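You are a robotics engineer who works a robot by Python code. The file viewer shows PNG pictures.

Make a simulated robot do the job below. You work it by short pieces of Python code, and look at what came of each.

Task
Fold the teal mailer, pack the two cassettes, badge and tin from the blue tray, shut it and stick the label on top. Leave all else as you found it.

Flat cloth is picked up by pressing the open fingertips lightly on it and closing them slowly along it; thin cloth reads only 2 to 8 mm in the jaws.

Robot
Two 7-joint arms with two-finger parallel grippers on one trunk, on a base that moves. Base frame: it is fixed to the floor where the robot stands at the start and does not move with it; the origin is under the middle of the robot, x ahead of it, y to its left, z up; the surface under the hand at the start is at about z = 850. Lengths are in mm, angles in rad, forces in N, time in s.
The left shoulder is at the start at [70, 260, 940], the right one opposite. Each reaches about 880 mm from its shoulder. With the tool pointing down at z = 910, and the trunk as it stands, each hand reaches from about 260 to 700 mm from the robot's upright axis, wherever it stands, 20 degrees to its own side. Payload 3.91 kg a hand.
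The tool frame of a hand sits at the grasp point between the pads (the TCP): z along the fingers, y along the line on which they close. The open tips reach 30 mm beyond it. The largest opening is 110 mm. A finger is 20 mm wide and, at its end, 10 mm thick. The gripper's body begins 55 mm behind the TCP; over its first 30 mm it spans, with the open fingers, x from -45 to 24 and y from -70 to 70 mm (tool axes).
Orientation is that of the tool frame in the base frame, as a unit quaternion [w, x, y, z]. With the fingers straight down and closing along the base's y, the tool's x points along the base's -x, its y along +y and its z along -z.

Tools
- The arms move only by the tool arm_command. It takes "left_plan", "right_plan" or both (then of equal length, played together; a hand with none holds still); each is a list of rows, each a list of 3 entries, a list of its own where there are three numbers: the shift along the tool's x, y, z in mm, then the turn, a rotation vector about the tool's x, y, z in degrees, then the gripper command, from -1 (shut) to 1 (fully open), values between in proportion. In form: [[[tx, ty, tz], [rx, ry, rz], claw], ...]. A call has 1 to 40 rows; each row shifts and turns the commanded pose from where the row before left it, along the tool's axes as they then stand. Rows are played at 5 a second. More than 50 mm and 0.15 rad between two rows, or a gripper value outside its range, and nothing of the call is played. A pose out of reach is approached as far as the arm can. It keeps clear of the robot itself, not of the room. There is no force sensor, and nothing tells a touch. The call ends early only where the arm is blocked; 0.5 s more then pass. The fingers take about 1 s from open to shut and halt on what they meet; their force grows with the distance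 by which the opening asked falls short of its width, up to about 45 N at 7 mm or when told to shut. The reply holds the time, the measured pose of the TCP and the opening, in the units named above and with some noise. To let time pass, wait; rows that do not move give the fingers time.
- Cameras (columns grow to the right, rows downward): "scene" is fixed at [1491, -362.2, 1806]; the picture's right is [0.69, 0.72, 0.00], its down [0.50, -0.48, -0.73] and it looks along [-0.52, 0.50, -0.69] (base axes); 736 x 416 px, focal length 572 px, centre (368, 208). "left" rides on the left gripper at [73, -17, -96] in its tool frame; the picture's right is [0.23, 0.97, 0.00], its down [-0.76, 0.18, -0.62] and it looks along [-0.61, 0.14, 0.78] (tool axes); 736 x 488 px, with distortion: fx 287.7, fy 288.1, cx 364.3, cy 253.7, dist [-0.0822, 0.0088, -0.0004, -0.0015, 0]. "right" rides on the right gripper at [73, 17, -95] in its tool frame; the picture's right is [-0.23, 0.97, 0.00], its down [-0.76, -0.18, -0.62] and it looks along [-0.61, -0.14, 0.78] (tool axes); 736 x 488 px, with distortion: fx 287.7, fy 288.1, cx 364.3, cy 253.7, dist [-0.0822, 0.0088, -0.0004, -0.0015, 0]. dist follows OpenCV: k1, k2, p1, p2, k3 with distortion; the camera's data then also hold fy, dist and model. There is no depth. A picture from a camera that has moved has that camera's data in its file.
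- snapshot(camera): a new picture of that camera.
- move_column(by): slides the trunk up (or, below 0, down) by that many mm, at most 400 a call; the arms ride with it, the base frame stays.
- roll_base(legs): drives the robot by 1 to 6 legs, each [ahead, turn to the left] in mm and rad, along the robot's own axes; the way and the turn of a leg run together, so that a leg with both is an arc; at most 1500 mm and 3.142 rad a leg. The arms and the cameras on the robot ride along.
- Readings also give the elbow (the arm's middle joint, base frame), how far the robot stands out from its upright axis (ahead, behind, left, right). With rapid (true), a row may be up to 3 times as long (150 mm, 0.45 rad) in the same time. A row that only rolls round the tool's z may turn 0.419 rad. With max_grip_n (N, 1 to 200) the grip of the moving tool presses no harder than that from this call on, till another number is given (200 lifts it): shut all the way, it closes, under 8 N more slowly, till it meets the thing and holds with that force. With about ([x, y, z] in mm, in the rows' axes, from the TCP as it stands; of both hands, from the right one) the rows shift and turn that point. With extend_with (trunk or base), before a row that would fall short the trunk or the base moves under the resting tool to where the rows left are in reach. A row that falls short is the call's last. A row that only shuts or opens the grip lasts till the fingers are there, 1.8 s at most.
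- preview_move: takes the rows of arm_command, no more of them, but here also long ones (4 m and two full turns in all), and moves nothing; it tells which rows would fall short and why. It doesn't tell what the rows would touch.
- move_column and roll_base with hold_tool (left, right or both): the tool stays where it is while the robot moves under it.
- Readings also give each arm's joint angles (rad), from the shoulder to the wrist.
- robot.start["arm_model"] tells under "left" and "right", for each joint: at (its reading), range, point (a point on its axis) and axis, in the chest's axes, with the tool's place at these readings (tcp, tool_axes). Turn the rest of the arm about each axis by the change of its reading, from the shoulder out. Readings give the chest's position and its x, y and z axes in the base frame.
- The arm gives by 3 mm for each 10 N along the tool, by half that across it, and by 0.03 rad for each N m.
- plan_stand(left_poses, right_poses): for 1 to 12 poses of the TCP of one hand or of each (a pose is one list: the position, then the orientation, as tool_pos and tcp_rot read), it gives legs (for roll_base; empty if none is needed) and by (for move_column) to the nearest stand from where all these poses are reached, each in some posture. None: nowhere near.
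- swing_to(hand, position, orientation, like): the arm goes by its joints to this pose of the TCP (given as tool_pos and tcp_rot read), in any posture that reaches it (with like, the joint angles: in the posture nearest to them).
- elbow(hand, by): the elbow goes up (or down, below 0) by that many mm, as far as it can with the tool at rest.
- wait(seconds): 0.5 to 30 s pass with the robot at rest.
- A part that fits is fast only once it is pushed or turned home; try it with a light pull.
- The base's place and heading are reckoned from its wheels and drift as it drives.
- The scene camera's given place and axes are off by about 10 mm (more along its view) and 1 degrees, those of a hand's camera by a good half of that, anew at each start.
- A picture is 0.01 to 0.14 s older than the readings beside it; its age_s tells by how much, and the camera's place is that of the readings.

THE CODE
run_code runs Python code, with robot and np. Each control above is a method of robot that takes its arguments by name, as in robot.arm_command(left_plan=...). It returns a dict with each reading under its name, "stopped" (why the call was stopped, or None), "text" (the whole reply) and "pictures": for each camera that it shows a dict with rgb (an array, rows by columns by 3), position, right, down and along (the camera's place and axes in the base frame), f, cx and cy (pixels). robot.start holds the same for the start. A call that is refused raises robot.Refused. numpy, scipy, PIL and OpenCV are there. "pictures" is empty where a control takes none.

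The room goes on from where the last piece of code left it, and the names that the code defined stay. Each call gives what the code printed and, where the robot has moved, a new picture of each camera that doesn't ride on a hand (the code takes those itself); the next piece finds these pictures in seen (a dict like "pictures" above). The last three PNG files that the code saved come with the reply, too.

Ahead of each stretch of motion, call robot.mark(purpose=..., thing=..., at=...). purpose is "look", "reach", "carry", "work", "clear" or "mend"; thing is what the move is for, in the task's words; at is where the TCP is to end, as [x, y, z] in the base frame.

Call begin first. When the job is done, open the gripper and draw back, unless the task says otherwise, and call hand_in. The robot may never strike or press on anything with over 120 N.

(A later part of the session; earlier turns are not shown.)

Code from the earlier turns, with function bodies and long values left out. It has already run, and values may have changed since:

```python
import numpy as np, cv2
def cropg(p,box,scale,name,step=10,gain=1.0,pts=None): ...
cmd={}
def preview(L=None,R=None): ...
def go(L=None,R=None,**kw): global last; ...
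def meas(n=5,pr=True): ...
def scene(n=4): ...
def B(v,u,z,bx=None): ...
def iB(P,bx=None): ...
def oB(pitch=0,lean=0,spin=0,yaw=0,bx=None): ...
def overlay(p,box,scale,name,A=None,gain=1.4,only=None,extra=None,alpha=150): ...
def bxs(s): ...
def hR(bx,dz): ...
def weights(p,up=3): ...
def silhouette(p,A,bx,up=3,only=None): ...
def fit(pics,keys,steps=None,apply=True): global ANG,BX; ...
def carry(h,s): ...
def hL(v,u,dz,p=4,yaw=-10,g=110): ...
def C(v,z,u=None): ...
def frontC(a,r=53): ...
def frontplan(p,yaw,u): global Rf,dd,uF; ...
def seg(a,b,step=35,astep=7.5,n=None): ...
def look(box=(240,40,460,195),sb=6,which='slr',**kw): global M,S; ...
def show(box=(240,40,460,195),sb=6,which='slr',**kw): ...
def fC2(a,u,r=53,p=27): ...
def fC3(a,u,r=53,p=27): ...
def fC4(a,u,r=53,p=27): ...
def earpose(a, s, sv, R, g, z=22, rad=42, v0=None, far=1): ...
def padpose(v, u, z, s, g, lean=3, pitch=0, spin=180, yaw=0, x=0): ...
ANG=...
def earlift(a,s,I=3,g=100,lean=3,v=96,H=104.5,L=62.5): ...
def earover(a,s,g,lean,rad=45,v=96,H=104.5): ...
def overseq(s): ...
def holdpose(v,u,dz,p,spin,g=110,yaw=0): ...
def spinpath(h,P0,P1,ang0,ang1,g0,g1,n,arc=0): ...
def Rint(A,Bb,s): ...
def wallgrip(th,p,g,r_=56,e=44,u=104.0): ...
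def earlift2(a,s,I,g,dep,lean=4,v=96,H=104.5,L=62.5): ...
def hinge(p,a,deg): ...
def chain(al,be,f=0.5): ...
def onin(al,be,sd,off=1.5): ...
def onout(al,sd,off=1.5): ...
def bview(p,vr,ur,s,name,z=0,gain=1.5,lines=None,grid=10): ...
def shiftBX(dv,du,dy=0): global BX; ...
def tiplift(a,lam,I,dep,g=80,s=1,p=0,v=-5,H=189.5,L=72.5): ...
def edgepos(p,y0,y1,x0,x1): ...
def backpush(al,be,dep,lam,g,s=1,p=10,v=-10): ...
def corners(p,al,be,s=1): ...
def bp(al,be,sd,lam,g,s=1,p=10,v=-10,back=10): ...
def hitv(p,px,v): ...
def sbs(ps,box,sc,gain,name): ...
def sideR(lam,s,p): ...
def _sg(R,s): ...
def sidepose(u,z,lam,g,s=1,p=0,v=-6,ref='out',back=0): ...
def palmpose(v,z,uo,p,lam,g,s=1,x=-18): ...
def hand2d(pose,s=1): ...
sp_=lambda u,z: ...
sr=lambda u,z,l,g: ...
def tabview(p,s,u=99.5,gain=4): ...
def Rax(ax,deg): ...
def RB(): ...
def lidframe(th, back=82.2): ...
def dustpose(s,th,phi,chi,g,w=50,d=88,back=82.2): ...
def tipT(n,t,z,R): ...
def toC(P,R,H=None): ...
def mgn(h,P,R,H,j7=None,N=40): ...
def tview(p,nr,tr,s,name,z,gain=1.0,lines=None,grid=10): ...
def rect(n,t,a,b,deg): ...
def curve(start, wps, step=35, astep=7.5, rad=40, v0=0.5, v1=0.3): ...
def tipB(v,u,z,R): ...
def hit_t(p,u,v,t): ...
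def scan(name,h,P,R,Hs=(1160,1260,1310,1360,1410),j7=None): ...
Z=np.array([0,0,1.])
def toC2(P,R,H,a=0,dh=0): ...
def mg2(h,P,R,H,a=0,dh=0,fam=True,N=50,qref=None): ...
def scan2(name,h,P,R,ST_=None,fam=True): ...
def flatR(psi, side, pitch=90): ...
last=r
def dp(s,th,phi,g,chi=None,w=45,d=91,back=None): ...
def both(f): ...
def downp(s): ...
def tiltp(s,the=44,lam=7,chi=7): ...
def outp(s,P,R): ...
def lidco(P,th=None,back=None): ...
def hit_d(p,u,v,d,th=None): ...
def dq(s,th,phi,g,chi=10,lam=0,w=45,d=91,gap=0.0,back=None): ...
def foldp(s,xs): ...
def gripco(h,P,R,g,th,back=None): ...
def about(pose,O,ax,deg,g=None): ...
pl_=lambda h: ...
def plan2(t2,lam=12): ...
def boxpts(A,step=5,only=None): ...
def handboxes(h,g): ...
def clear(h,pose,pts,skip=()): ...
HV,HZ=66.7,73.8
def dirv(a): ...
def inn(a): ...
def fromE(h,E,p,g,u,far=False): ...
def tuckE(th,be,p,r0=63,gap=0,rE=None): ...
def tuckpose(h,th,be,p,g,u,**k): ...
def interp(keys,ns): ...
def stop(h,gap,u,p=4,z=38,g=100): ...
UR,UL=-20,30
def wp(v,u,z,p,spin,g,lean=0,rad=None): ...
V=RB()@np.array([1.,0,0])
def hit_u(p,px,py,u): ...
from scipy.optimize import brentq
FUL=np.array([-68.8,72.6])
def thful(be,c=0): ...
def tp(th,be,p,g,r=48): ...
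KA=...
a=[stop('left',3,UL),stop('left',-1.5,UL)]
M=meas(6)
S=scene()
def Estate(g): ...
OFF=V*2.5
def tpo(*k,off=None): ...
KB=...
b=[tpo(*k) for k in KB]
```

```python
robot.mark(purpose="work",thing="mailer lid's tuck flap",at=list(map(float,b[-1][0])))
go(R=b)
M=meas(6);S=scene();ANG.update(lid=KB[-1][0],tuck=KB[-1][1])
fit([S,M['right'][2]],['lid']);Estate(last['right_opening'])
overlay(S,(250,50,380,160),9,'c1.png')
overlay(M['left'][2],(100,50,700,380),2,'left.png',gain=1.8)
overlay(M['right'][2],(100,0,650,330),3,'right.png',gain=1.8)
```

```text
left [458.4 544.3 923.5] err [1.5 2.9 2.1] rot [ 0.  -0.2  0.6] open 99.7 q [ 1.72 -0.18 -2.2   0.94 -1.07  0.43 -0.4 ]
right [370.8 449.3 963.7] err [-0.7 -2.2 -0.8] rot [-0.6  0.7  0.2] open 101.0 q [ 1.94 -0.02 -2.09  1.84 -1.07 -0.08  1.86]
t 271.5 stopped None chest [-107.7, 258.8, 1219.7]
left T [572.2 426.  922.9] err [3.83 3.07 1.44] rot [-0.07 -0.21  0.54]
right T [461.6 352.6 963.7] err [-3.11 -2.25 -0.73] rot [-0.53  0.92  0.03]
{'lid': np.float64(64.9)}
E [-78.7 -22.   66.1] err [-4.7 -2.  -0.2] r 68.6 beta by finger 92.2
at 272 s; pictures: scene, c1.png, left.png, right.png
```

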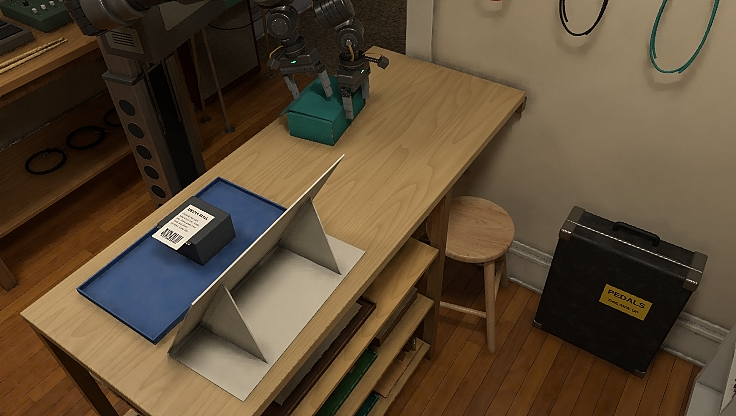

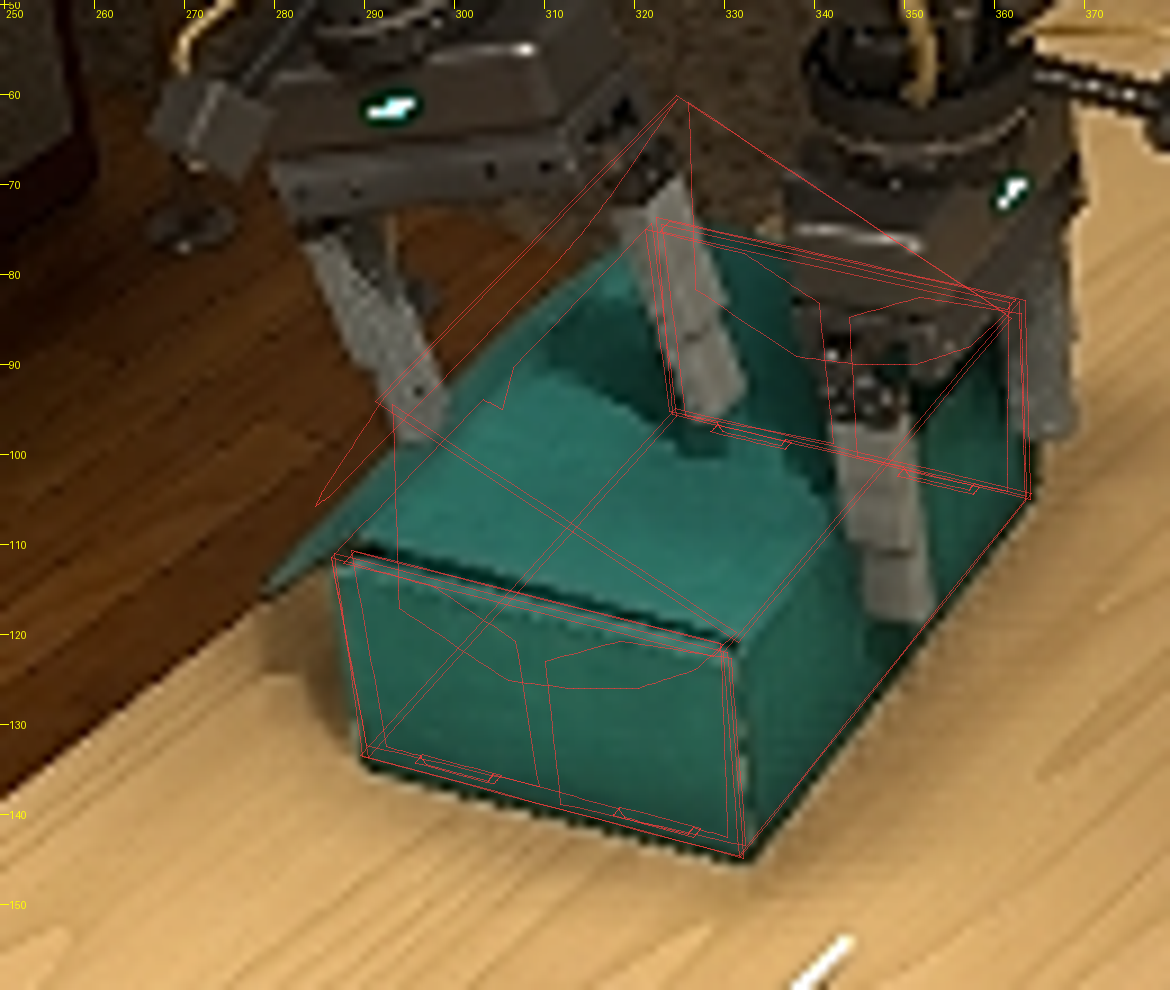

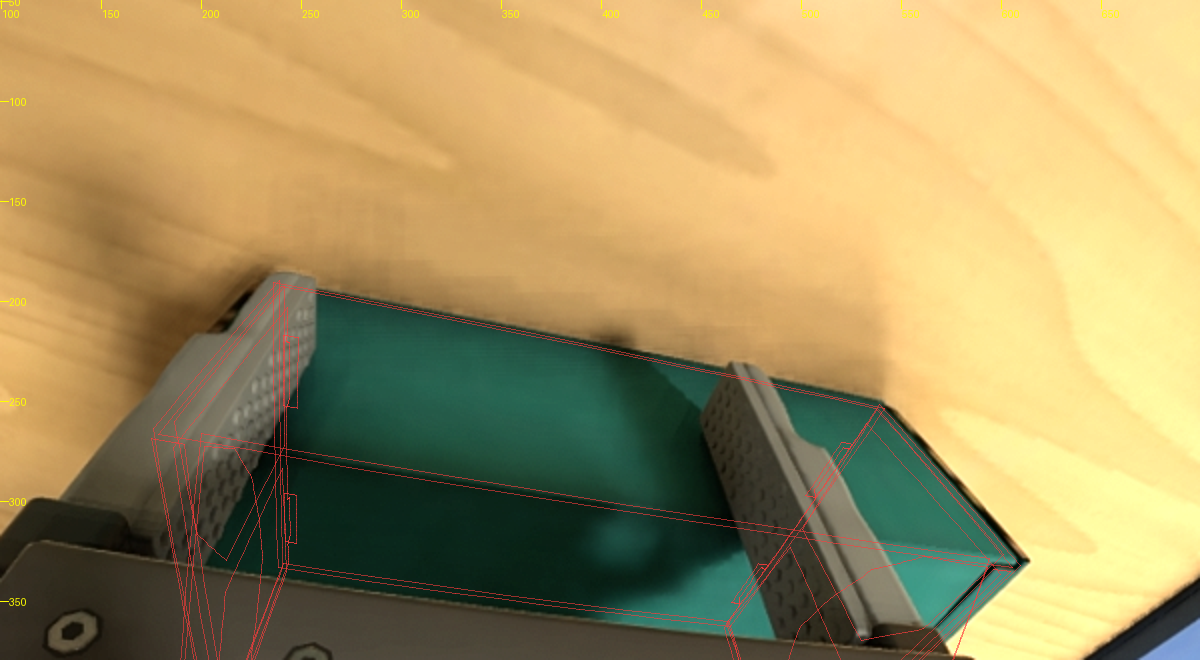

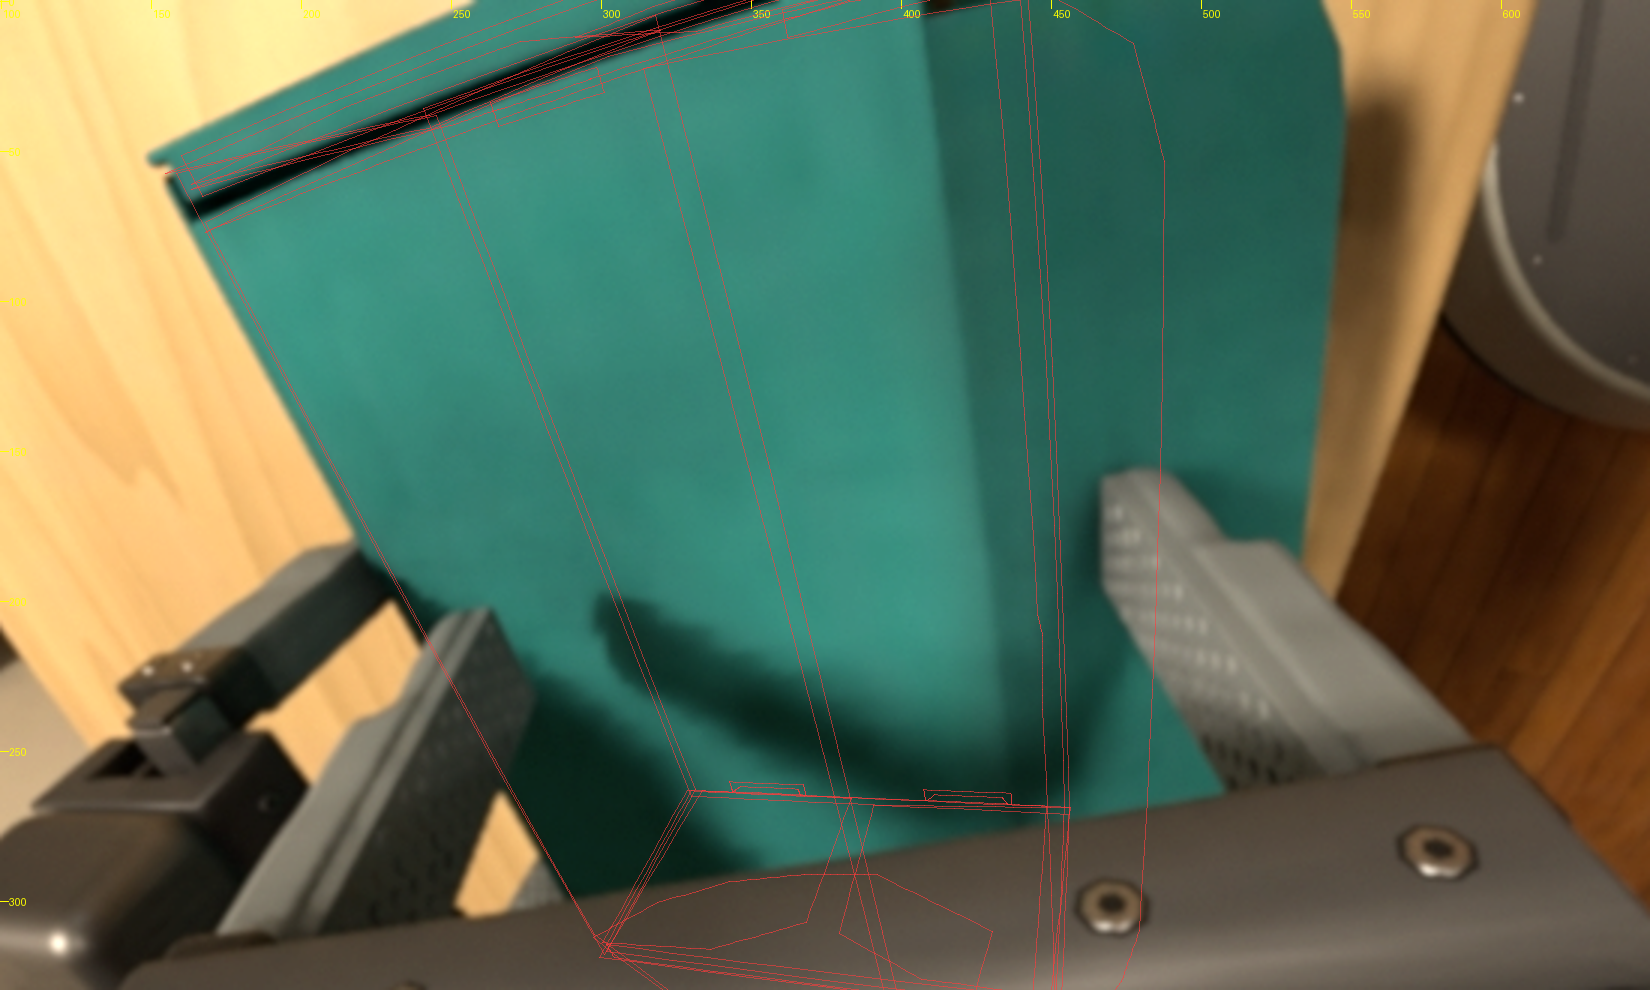

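```python
ANG.update(lid=88,tuck=45)
fit([S,M['right'][2]],['lid','tuck']);Estate(last['right_opening'])
overlay(S,(250,50,380,160),9,'c1.png')
def stop(h,gap,u,p=4,z=38,g=100,lean=0):
    R=oB(p,lean,180);v=68.0+gap+10/np.cos(np.radians(p))+(74-z)*np.tan(np.radians(p));return (tipB(v,u,z,R),R,g)
def edgepose(th,be,p,g,ov=9,gap=0,L=69):
    K=np.array([HV,HZ])+129*dirv(th);ps=th+be;Tp=K+L*dirv(ps)
    y=np.array([np.cos(np.radians(p)),np.sin(np.radians(p))]);z=np.array([np.sin(np.radians(p)),-np.cos(np.radians(p))])
    return fromE('right',Tp-y*(1.3*abs(inn(ps)@y)+gap)+z*ov,p,g,UR)
ret=[fromE('right',np.array(E_),p,100,UR) for E_,p in [((-81,67),19),((-90,71),18),((-97,84),15),((-100,103),12),((-100,125),9),((-96,150),7),((-92,175),6),((-95,200),5),((-104,203),5)]]
KP=[(44,27,5,100),(48,38,5,100),(51,50,7,100),(52,63,11,100),(52,76,15,100),(52,87,17,100),(52,96,18,100),(52,101,18,100)]
pc=[edgepose(*k) for k in KP]
for k,po in zip(KP,pc): print(k,iB(po[0]+po[1]@[0,50,30]).round(0),clear('right',po,boxpts(dict(ANG,lid=k[0],tuck=k[1]),6),skip=('f+','f+u')),clear('right',po,boxpts(ANG,6,('front',))))
for lean,u in ((0,30),(-14,22),(14,22)):
    Ls=stop('left',-1.5,u,lean=lean);print(lean,iB(Ls[0]+Ls[1]@[0,0,-200]).round(0),clear('left',Ls,boxpts(dict(ANG,lid=42,tuck=27),6,('lid','dust'))))
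    preview([cmd['left']]*2+seg(cmd['left'],Ls,n=3),ret+pc)
```

```text
{'lid': np.float64(87.4), 'tuck': np.float64(41.7)}
E [-78.7 -22.   66.1] err [-4.7 -2.  -0.2] r 21.4 beta by finger 43.7
(44, 27, 5, 100) [-88. -20. 180.] (41.8, 'f-', 'lid') (109.5, 'f+', 'front')
(48, 38, 5, 100) [-97. -20. 156.] (25.9, 'f-', 'lid') (88.5, 'f+', 'front')
(51, 50, 7, 100) [-100.  -20.  133.] (14.3, 'f-', 'lid') (68.4, 'f+', 'front')
(52, 63, 11, 100) [-96. -20. 115.] (9.5, 'f-', 'lid') (51.0, 'f+', 'front')
(52, 76, 15, 100) [-87. -20. 102.] (8.6, 'f-', 'lid') (35.2, 'f+', 'front')
(52, 87, 17, 100) [-78. -20.  92.] (9.1, 'f-', 'lid') (22.3, 'f+', 'front')
(52, 96, 18, 100) [-70. -20.  86.] (10.1, 'f-', 'lid') (13.2, 'f+', 'front')
(52, 101, 18, 100) [-64. -20.  83.] (10.9, 'f-', 'lid') (8.8, 'f+', 'front')
0 [ 63.  30. 267.] (-0.0, 'f-u', 'lid')
right hand would fall short: row 7, 8 (row 7: the arm would meet the other arm; short by 16.0 mm and 0.017 rad; another posture of the arm reaches the last pose; with extend_with the robot looks for a place from which the rows are in reach)
-14 [ 63.  78. 261.] (-1.2, 'f-u', 'lid')
every row is in reach
14 [ 63. -34. 261.] (-1.2, 'f+u', 'lid')
right hand would fall short: row 5 (row 5: the arm would meet the other arm; short by 11.0 mm and 0.035 rad; another posture of the arm reaches the last pose; with extend_with the robot looks for a place from which the rows are in reach)
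at 272 s; pictures: scene, c1.png
```

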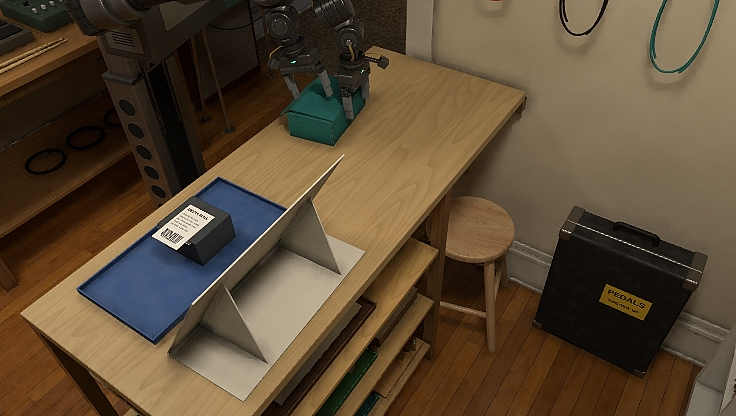

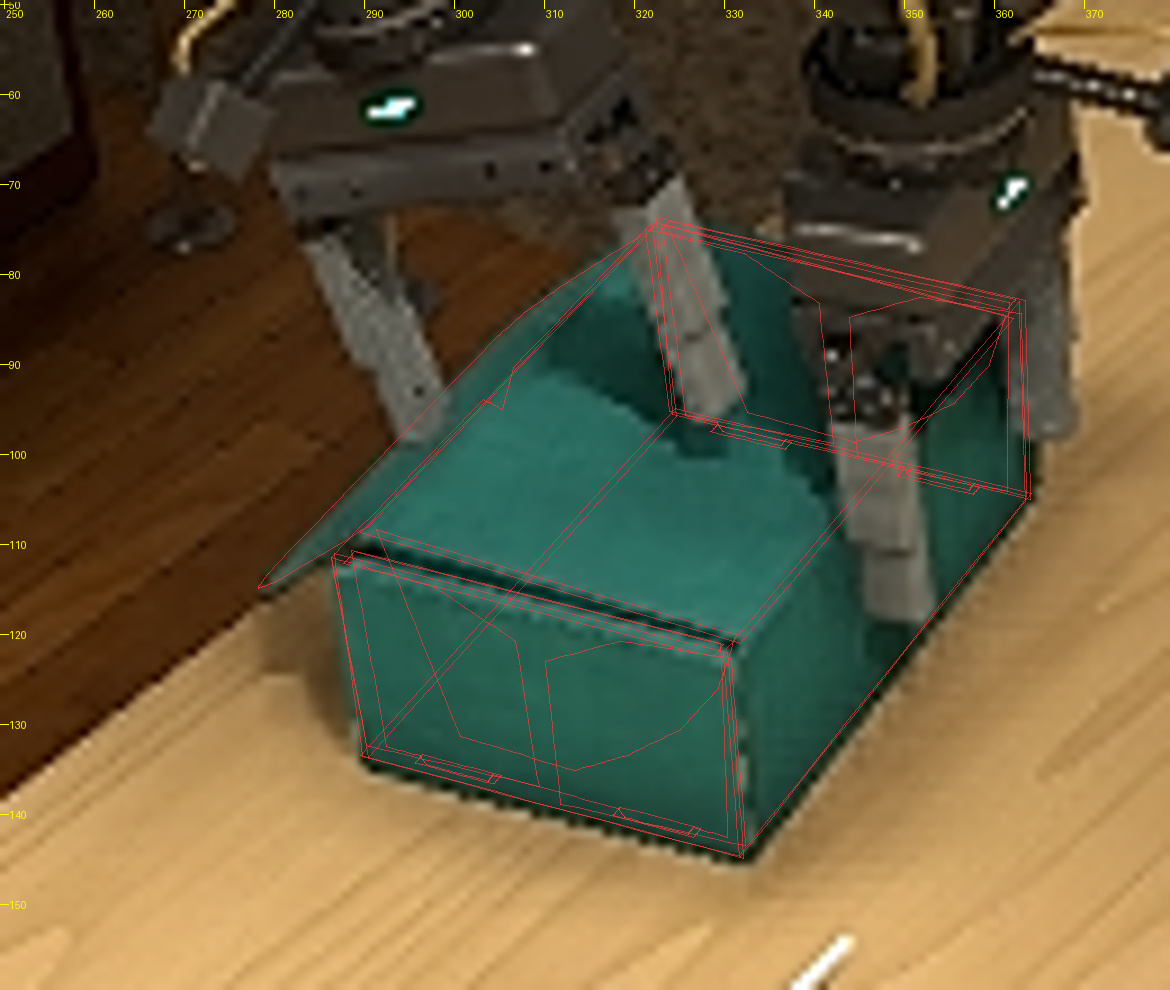

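```python
Ls=stop('left',-1.0,22,p=2,z=46,lean=-11)
for th in (36,40,44): print(th,clear('left',Ls,boxpts(dict(ANG,lid=th,tuck=22),5,('lid','dust')),skip=('f+','f-','f+u','f-u')))
Lm=stop('left',2,26,p=3,z=42,lean=-5.5)
a=[cmd['left']]*2+[Lm,stop('left',2,22,p=2,z=46,lean=-11),Ls]
ret=[fromE('right',np.array(E_),p,100,UR) for E_,p in [((-81,67),19),((-90,71),18),((-97,84),15),((-100,103),12),((-100,125),9),((-96,150),7),((-92,175),6),((-94,200),5),((-100,212),5)]]
pv=preview(a,ret+pc)
if 'every row is in reach' in pv['text']:
    robot.mark(purpose="mend",thing="mailer lid's tuck flap",at=list(map(float,ret[-1][0])))
    go(a,ret)
    M=meas(6);S=scene();ANG.update(lid=42,tuck=24)
    fit([S,M['right'][2]],['lid','tuck'])
    overlay(S,(240,10,400,160),7,'c1.png')
    overlay(M['left'][2],(100,50,700,380),2,'left.png',gain=1.8)
    overlay(M['right'][2],(100,0,650,330),3,'right.png',gain=1.8)
```

```text
36 (2.4, 'bulge', 'lid')
40 (5.9, 'bulge', 'lid')
44 (10.0, 'bulge', 'lid')
every row is in reach
left [458.  541.6 930.1] err [0.2 2.3 1.2] rot [-0.1 -0.2 -0.3] open 99.7 q [ 1.71 -0.04 -2.09  1.04 -0.97  0.43 -0.41]
right [ 358.2  443.4 1099.1] err [ 1.7 -1.8 -0.6] rot [-0.3 -0.2  0.2] open 100.5 q [ 2.17  0.05 -1.95  1.72 -1.16  0.45  1.71]
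t 274.0 stopped None chest [-108.0, 259.4, 1219.5]
left T [569.7 423.5 928.8] err [ 0.98  2.87 -0.1 ] rot [-0.04 -0.18 -0.23]
right T [ 449.5  351.  1098.3] err [ 0.86 -1.18 -1.4 ] rot [-0.27 -0.03  0.13]
{'lid': np.float64(68.1), 'tuck': np.float64(14.4)}
at 274 s; pictures: scene, c1.png, left.png, right.png
```

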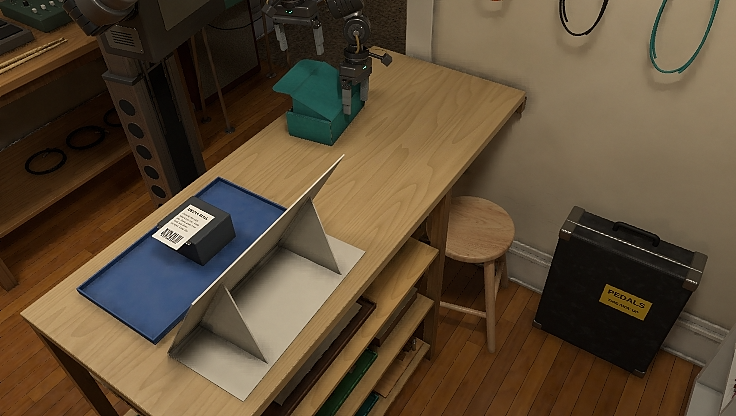

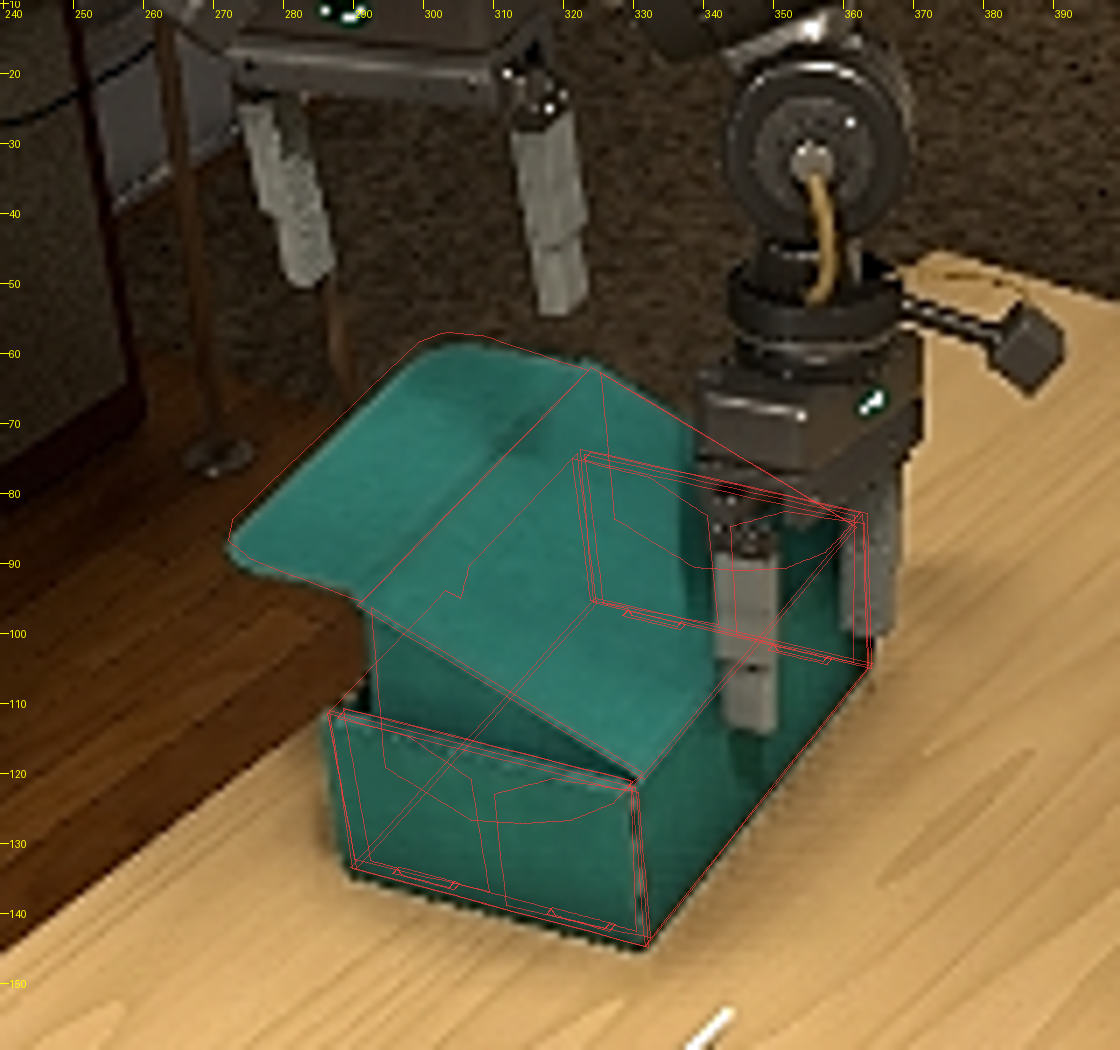

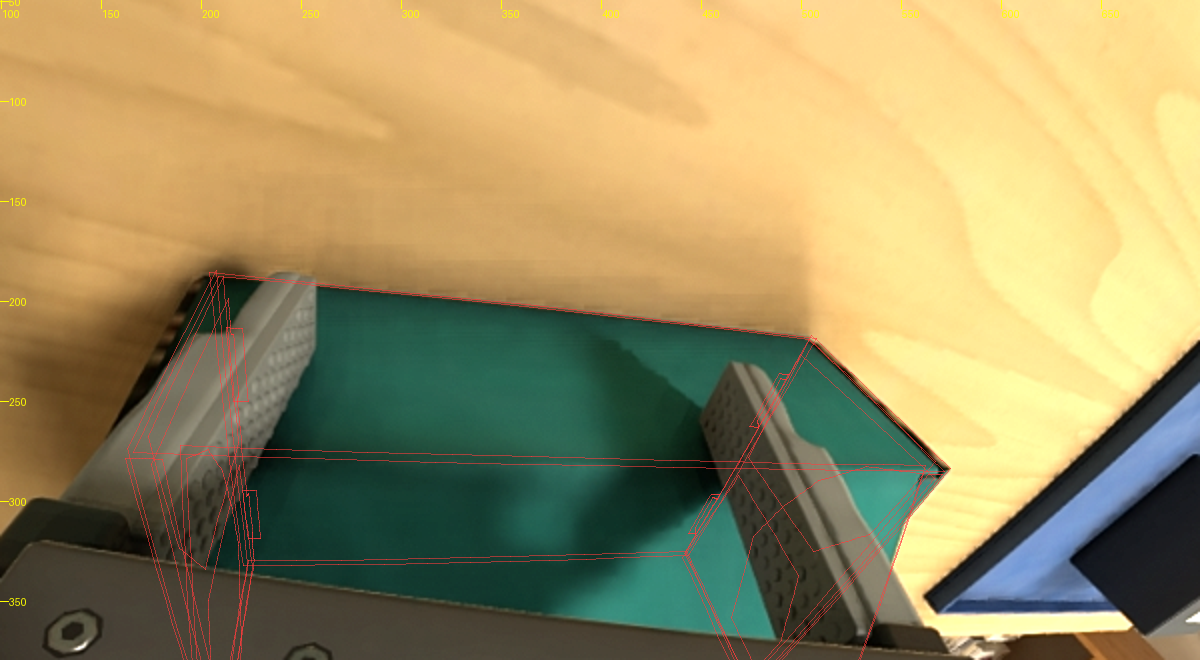

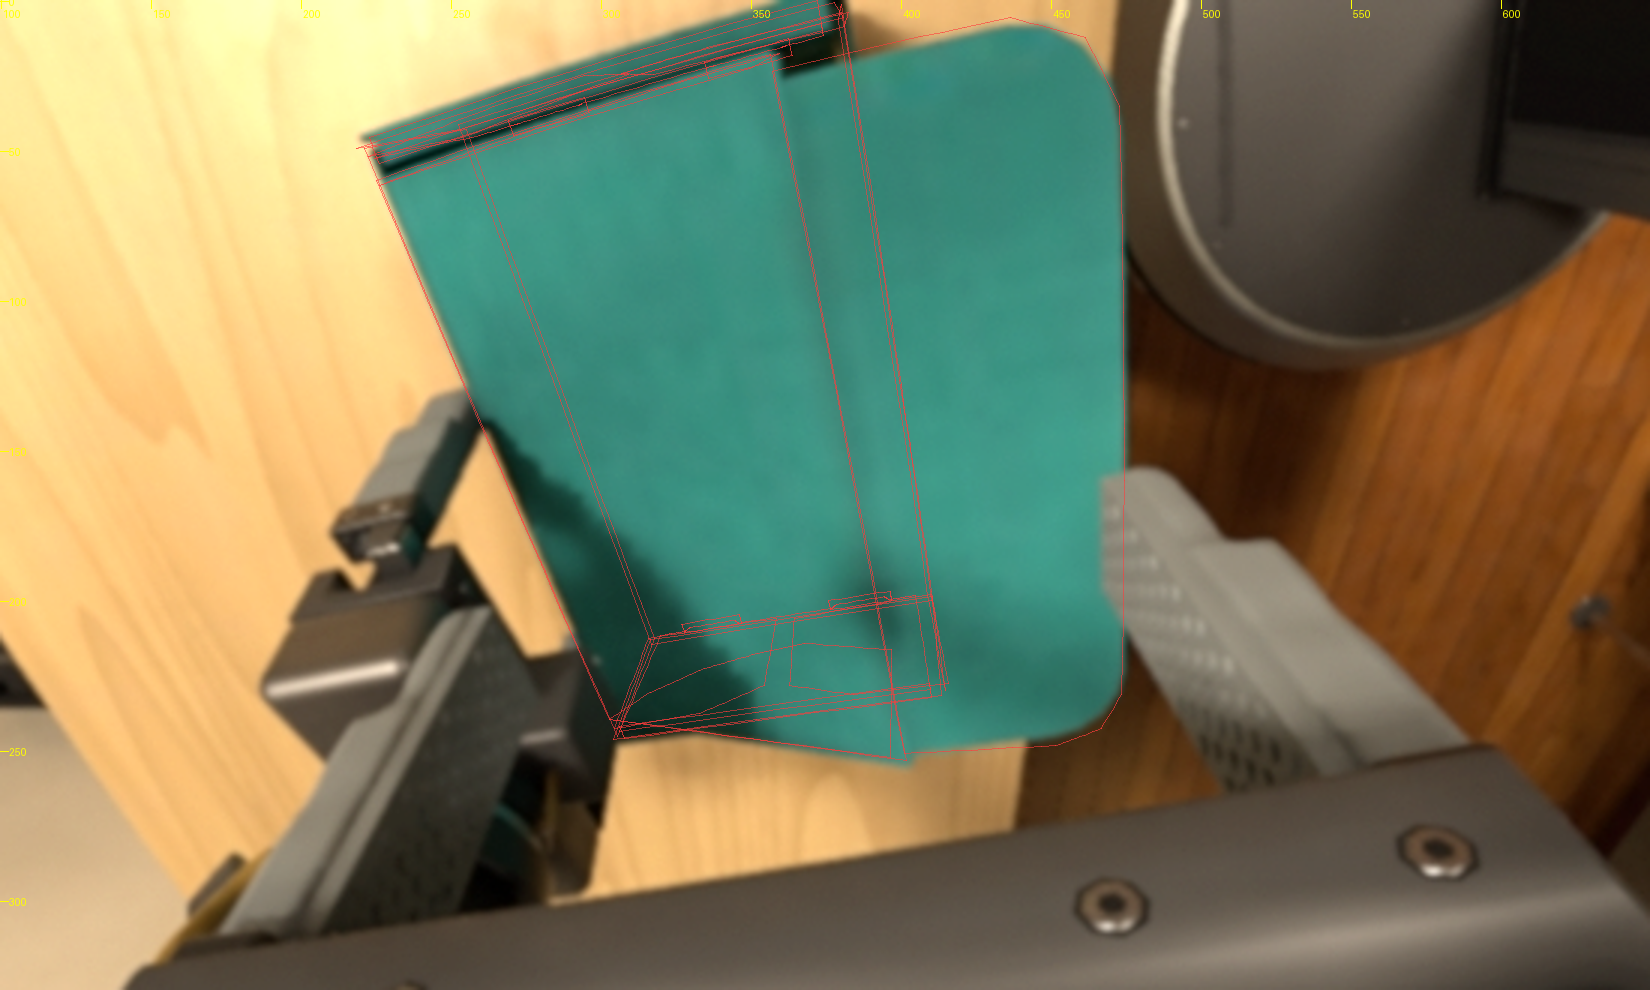

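```python
ANG.update(lid=68,tuck=18)
KP=[(68,18,6,100),(67,27,8,100),(65,37,11,100),(62,48,13,100),(59,59,15,100),(56.5,70,17,100)]
pc=[edgepose(*k,ov=10) for k in KP];pre=edgepose(*KP[0],ov=10,gap=9)
ap=curve(cmd['right'],[(pre[0]+Z*35,pre[1],100,25),pre],step=30,v1=0.4)
PT=boxpts(ANG)
print([clear('right',x,PT)[0] for x in ap])
for k,po in zip(KP,pc): print(k,iB(po[0]+po[1]@[0,50,30]).round(0),clear('right',po,boxpts(dict(ANG,lid=k[0],tuck=k[1]),6),skip=('f+','f+u')))
b=ap+[(P+V*o,R,g) for (P,R,g),o in zip(pc,(0,1,2,2.5,2.5,2.5))]
pv=preview(R=b)
if 'every row is in reach' in pv['text']:
    robot.mark(purpose="reach",thing="mailer lid's tuck flap",at=list(map(float,pre[0])))
    go(R=ap)
    robot.mark(purpose="work",thing="mailer lid's tuck flap",at=list(map(float,b[-1][0])))
    go(R=b[len(ap):])
    M=meas(6);S=scene();ANG.update(lid=KP[-1][0],tuck=KP[-1][1])
    overlay(S,(240,10,400,160),7,'c1.png')
    overlay(M['right'][2],(100,0,650,330),3,'right.png',gain=1.8)
```

```text
[70.5, 47.9, 24.3, 8.9, 9.0]
(68, 18, 6, 100) [-121.  -20.  117.] (18.2, 'f-', 'lid')
(67, 27, 8, 100) [-120.  -20.  109.] (13.3, 'f-', 'lid')
(65, 37, 11, 100) [-116.  -20.  104.] (10.7, 'f-', 'lid')
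(62, 48, 13, 100) [-110.  -20.  101.] (8.6, 'f-', 'lid')
(59, 59, 15, 100) [-102.  -20.   98.] (7.4, 'f-', 'lid')
(56.5, 70, 17, 100) [-94. -20.  94.] (7.5, 'f-', 'lid')
every row is in reach
left [458.4 541.3 930. ] err [0.6 2.  1.1] rot [-0.1 -0.2 -0.3] open 99.7 q [ 1.71 -0.04 -2.08  1.04 -0.97  0.43 -0.41]
right [ 329.7  431.9 1003.4] err [ 1.3 -1.5 -1.2] rot [-0.2  0.3  0.1] open 100.5 q [ 2.    0.03 -2.    1.88 -1.09  0.2   1.86]
t 275.4 stopped None chest [-107.8, 260.9, 1219.2]
left [459.6 542.  929.9] err [1.8 2.7 1. ] rot [ 0.  -0.4 -0.1] open 99.7 q [ 1.71 -0.04 -2.09  1.04 -0.97  0.43 -0.41]
right [356.7 444.  990. ] err [-0.3 -1.4 -1.1] rot [-0.3  0.3  0.3] open 100.8 q [ 1.99 -0.   -2.04  1.89 -1.1  -0.02  1.89]
t 277.0 stopped None chest [-108.0, 260.8, 1219.2]
left T [569.3 424.8 929.5] err [0.63 4.19 0.56] rot [ 0.04 -0.25 -0.06]
right T [448.4 349.2 991.2] err [-0.69 -3.02  0.1 ] rot [-0.32  0.36  0.44]
at 277 s; pictures: scene, c1.png, right.png
```

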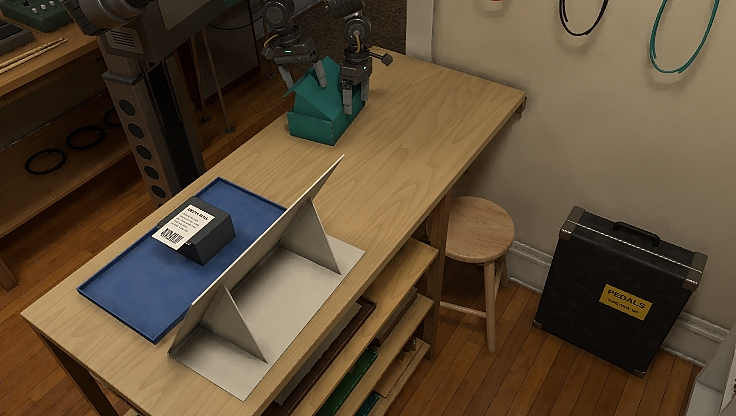

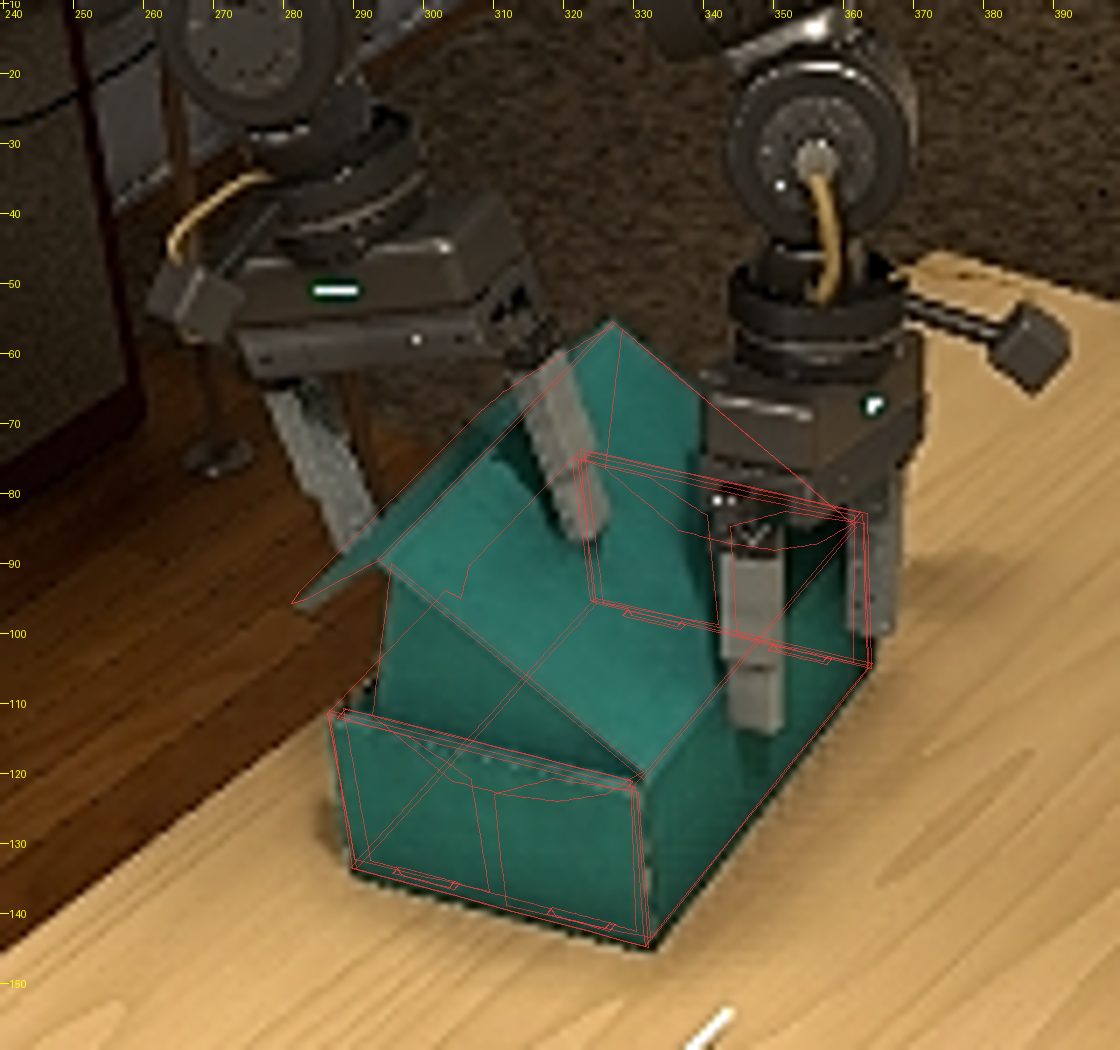

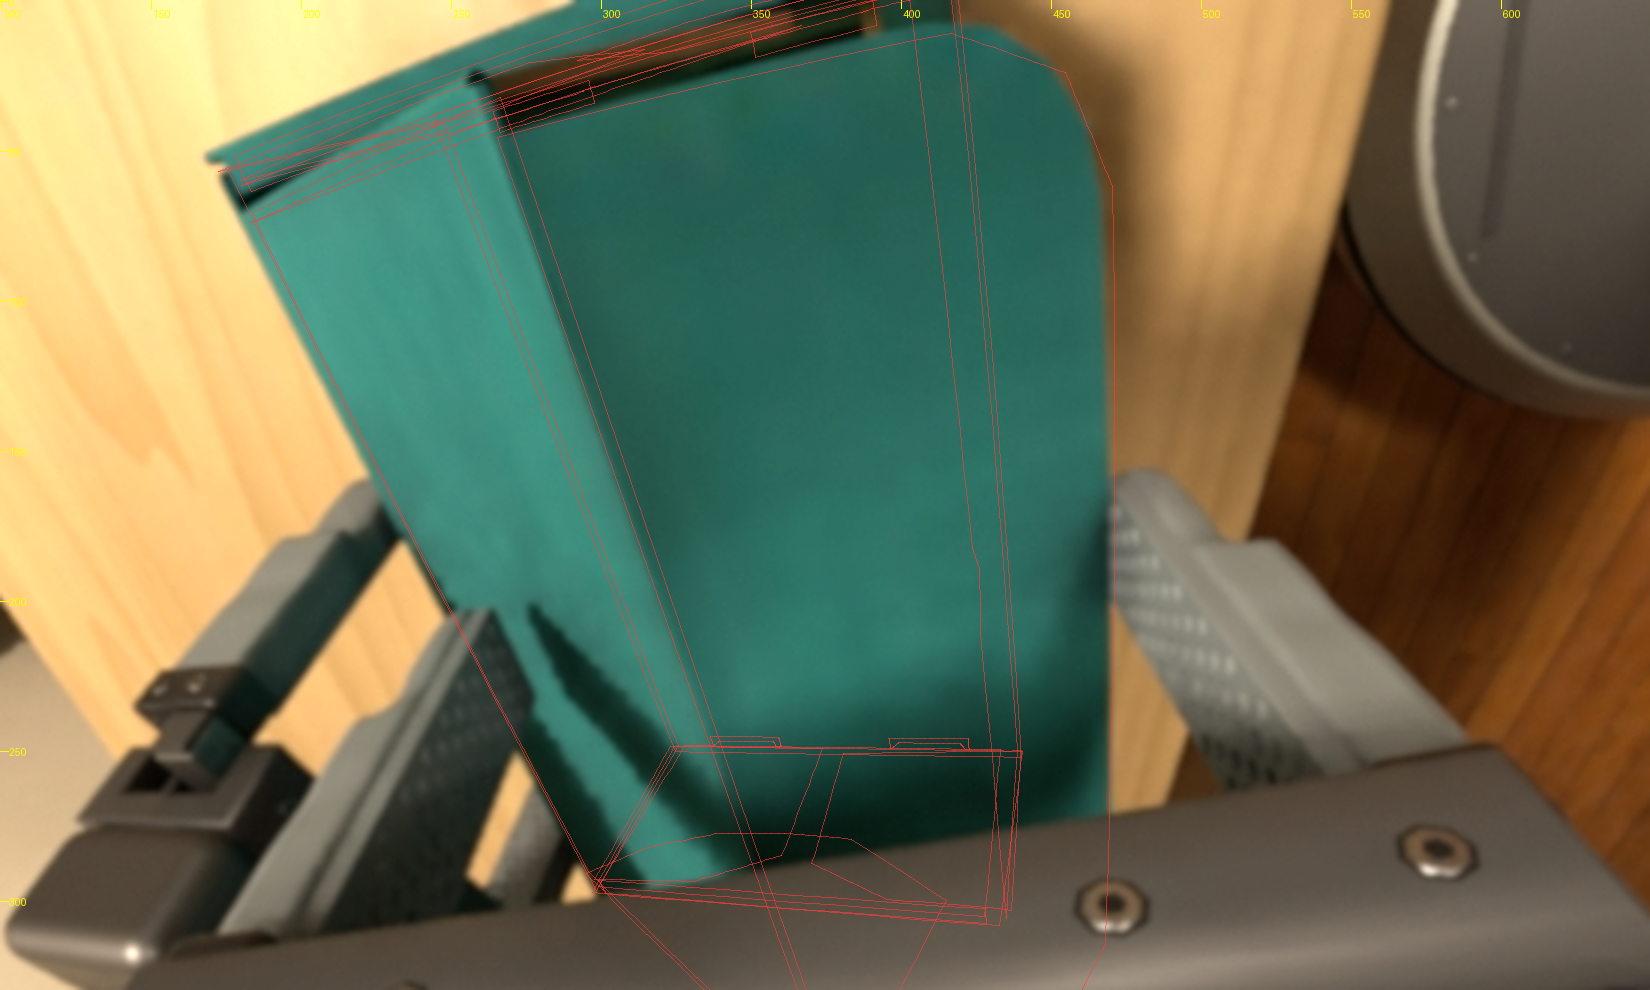

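```python
KP=[(54.5,79,18,100),(53,87,18,100),(52,94,18,100),(51.5,100,18,100)]
pc=[edgepose(*k,ov=10) for k in KP]
for k,po in zip(KP,pc): print(k,iB(po[0]+po[1]@[0,50,30]).round(0),clear('right',po,boxpts(dict(ANG,lid=k[0],tuck=k[1]),6),skip=('f+','f+u')),clear('right',po,boxpts(ANG,6,('front',))))
b=[(P+V*2.0,R,g) for (P,R,g) in pc]
pv=preview(R=b)
if 'every row is in reach' in pv['text']:
    robot.mark(purpose="work",thing="mailer lid's tuck flap",at=list(map(float,b[-1][0])))
    go(R=b)
    M=meas(6);S=scene();ANG.update(lid=KP[-1][0],tuck=KP[-1][1])
    overlay(S,(240,10,400,160),7,'c1.png')
    overlay(M['right'][2],(100,0,650,330),3,'right.png',gain=1.8)
    cropg(M['right'][2],(380,0,560,280),5,'c2.png',10,2.5)
```

```text
(54.5, 79, 18, 100) [-86. -20.  92.] (8.3, 'f-', 'lid') (25.9, 'f+', 'front')
(53, 87, 18, 100) [-78. -20.  89.] (8.3, 'f-', 'lid') (19.2, 'f+', 'front')
(52, 94, 18, 100) [-71. -20.  86.] (9.3, 'f-', 'lid') (14.1, 'f+', 'front')
(51.5, 100, 18, 100) [-65. -20.  84.] (10.7, 'f-', 'lid') (9.7, 'f+', 'front')
every row is in reach
left [459.3 541.8 929.9] err [1.5 2.5 1. ] rot [ 0.  -0.3 -0.1] open 100.0 q [ 1.72 -0.04 -2.08  1.04 -0.98  0.43 -0.41]
right [383.3 455.6 980.7] err [ 0.9 -0.4 -0.5] rot [-0.4  0.3  0.2] open 100.2 q [ 1.97 -0.01 -2.09  1.79 -1.06 -0.02  1.81]
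t 278.3 stopped None chest [-107.6, 259.2, 1218.4]
left T [568.9 424.8 929.5] err [0.23 4.13 0.54] rot [ 0.01 -0.2  -0.07]
right T [476.1 354.6 980.1] err [-0.25 -2.16 -1.09] rot [-0.33  0.47  0.19]
at 278 s; pictures: scene, c1.png, right.png, c2.png
```

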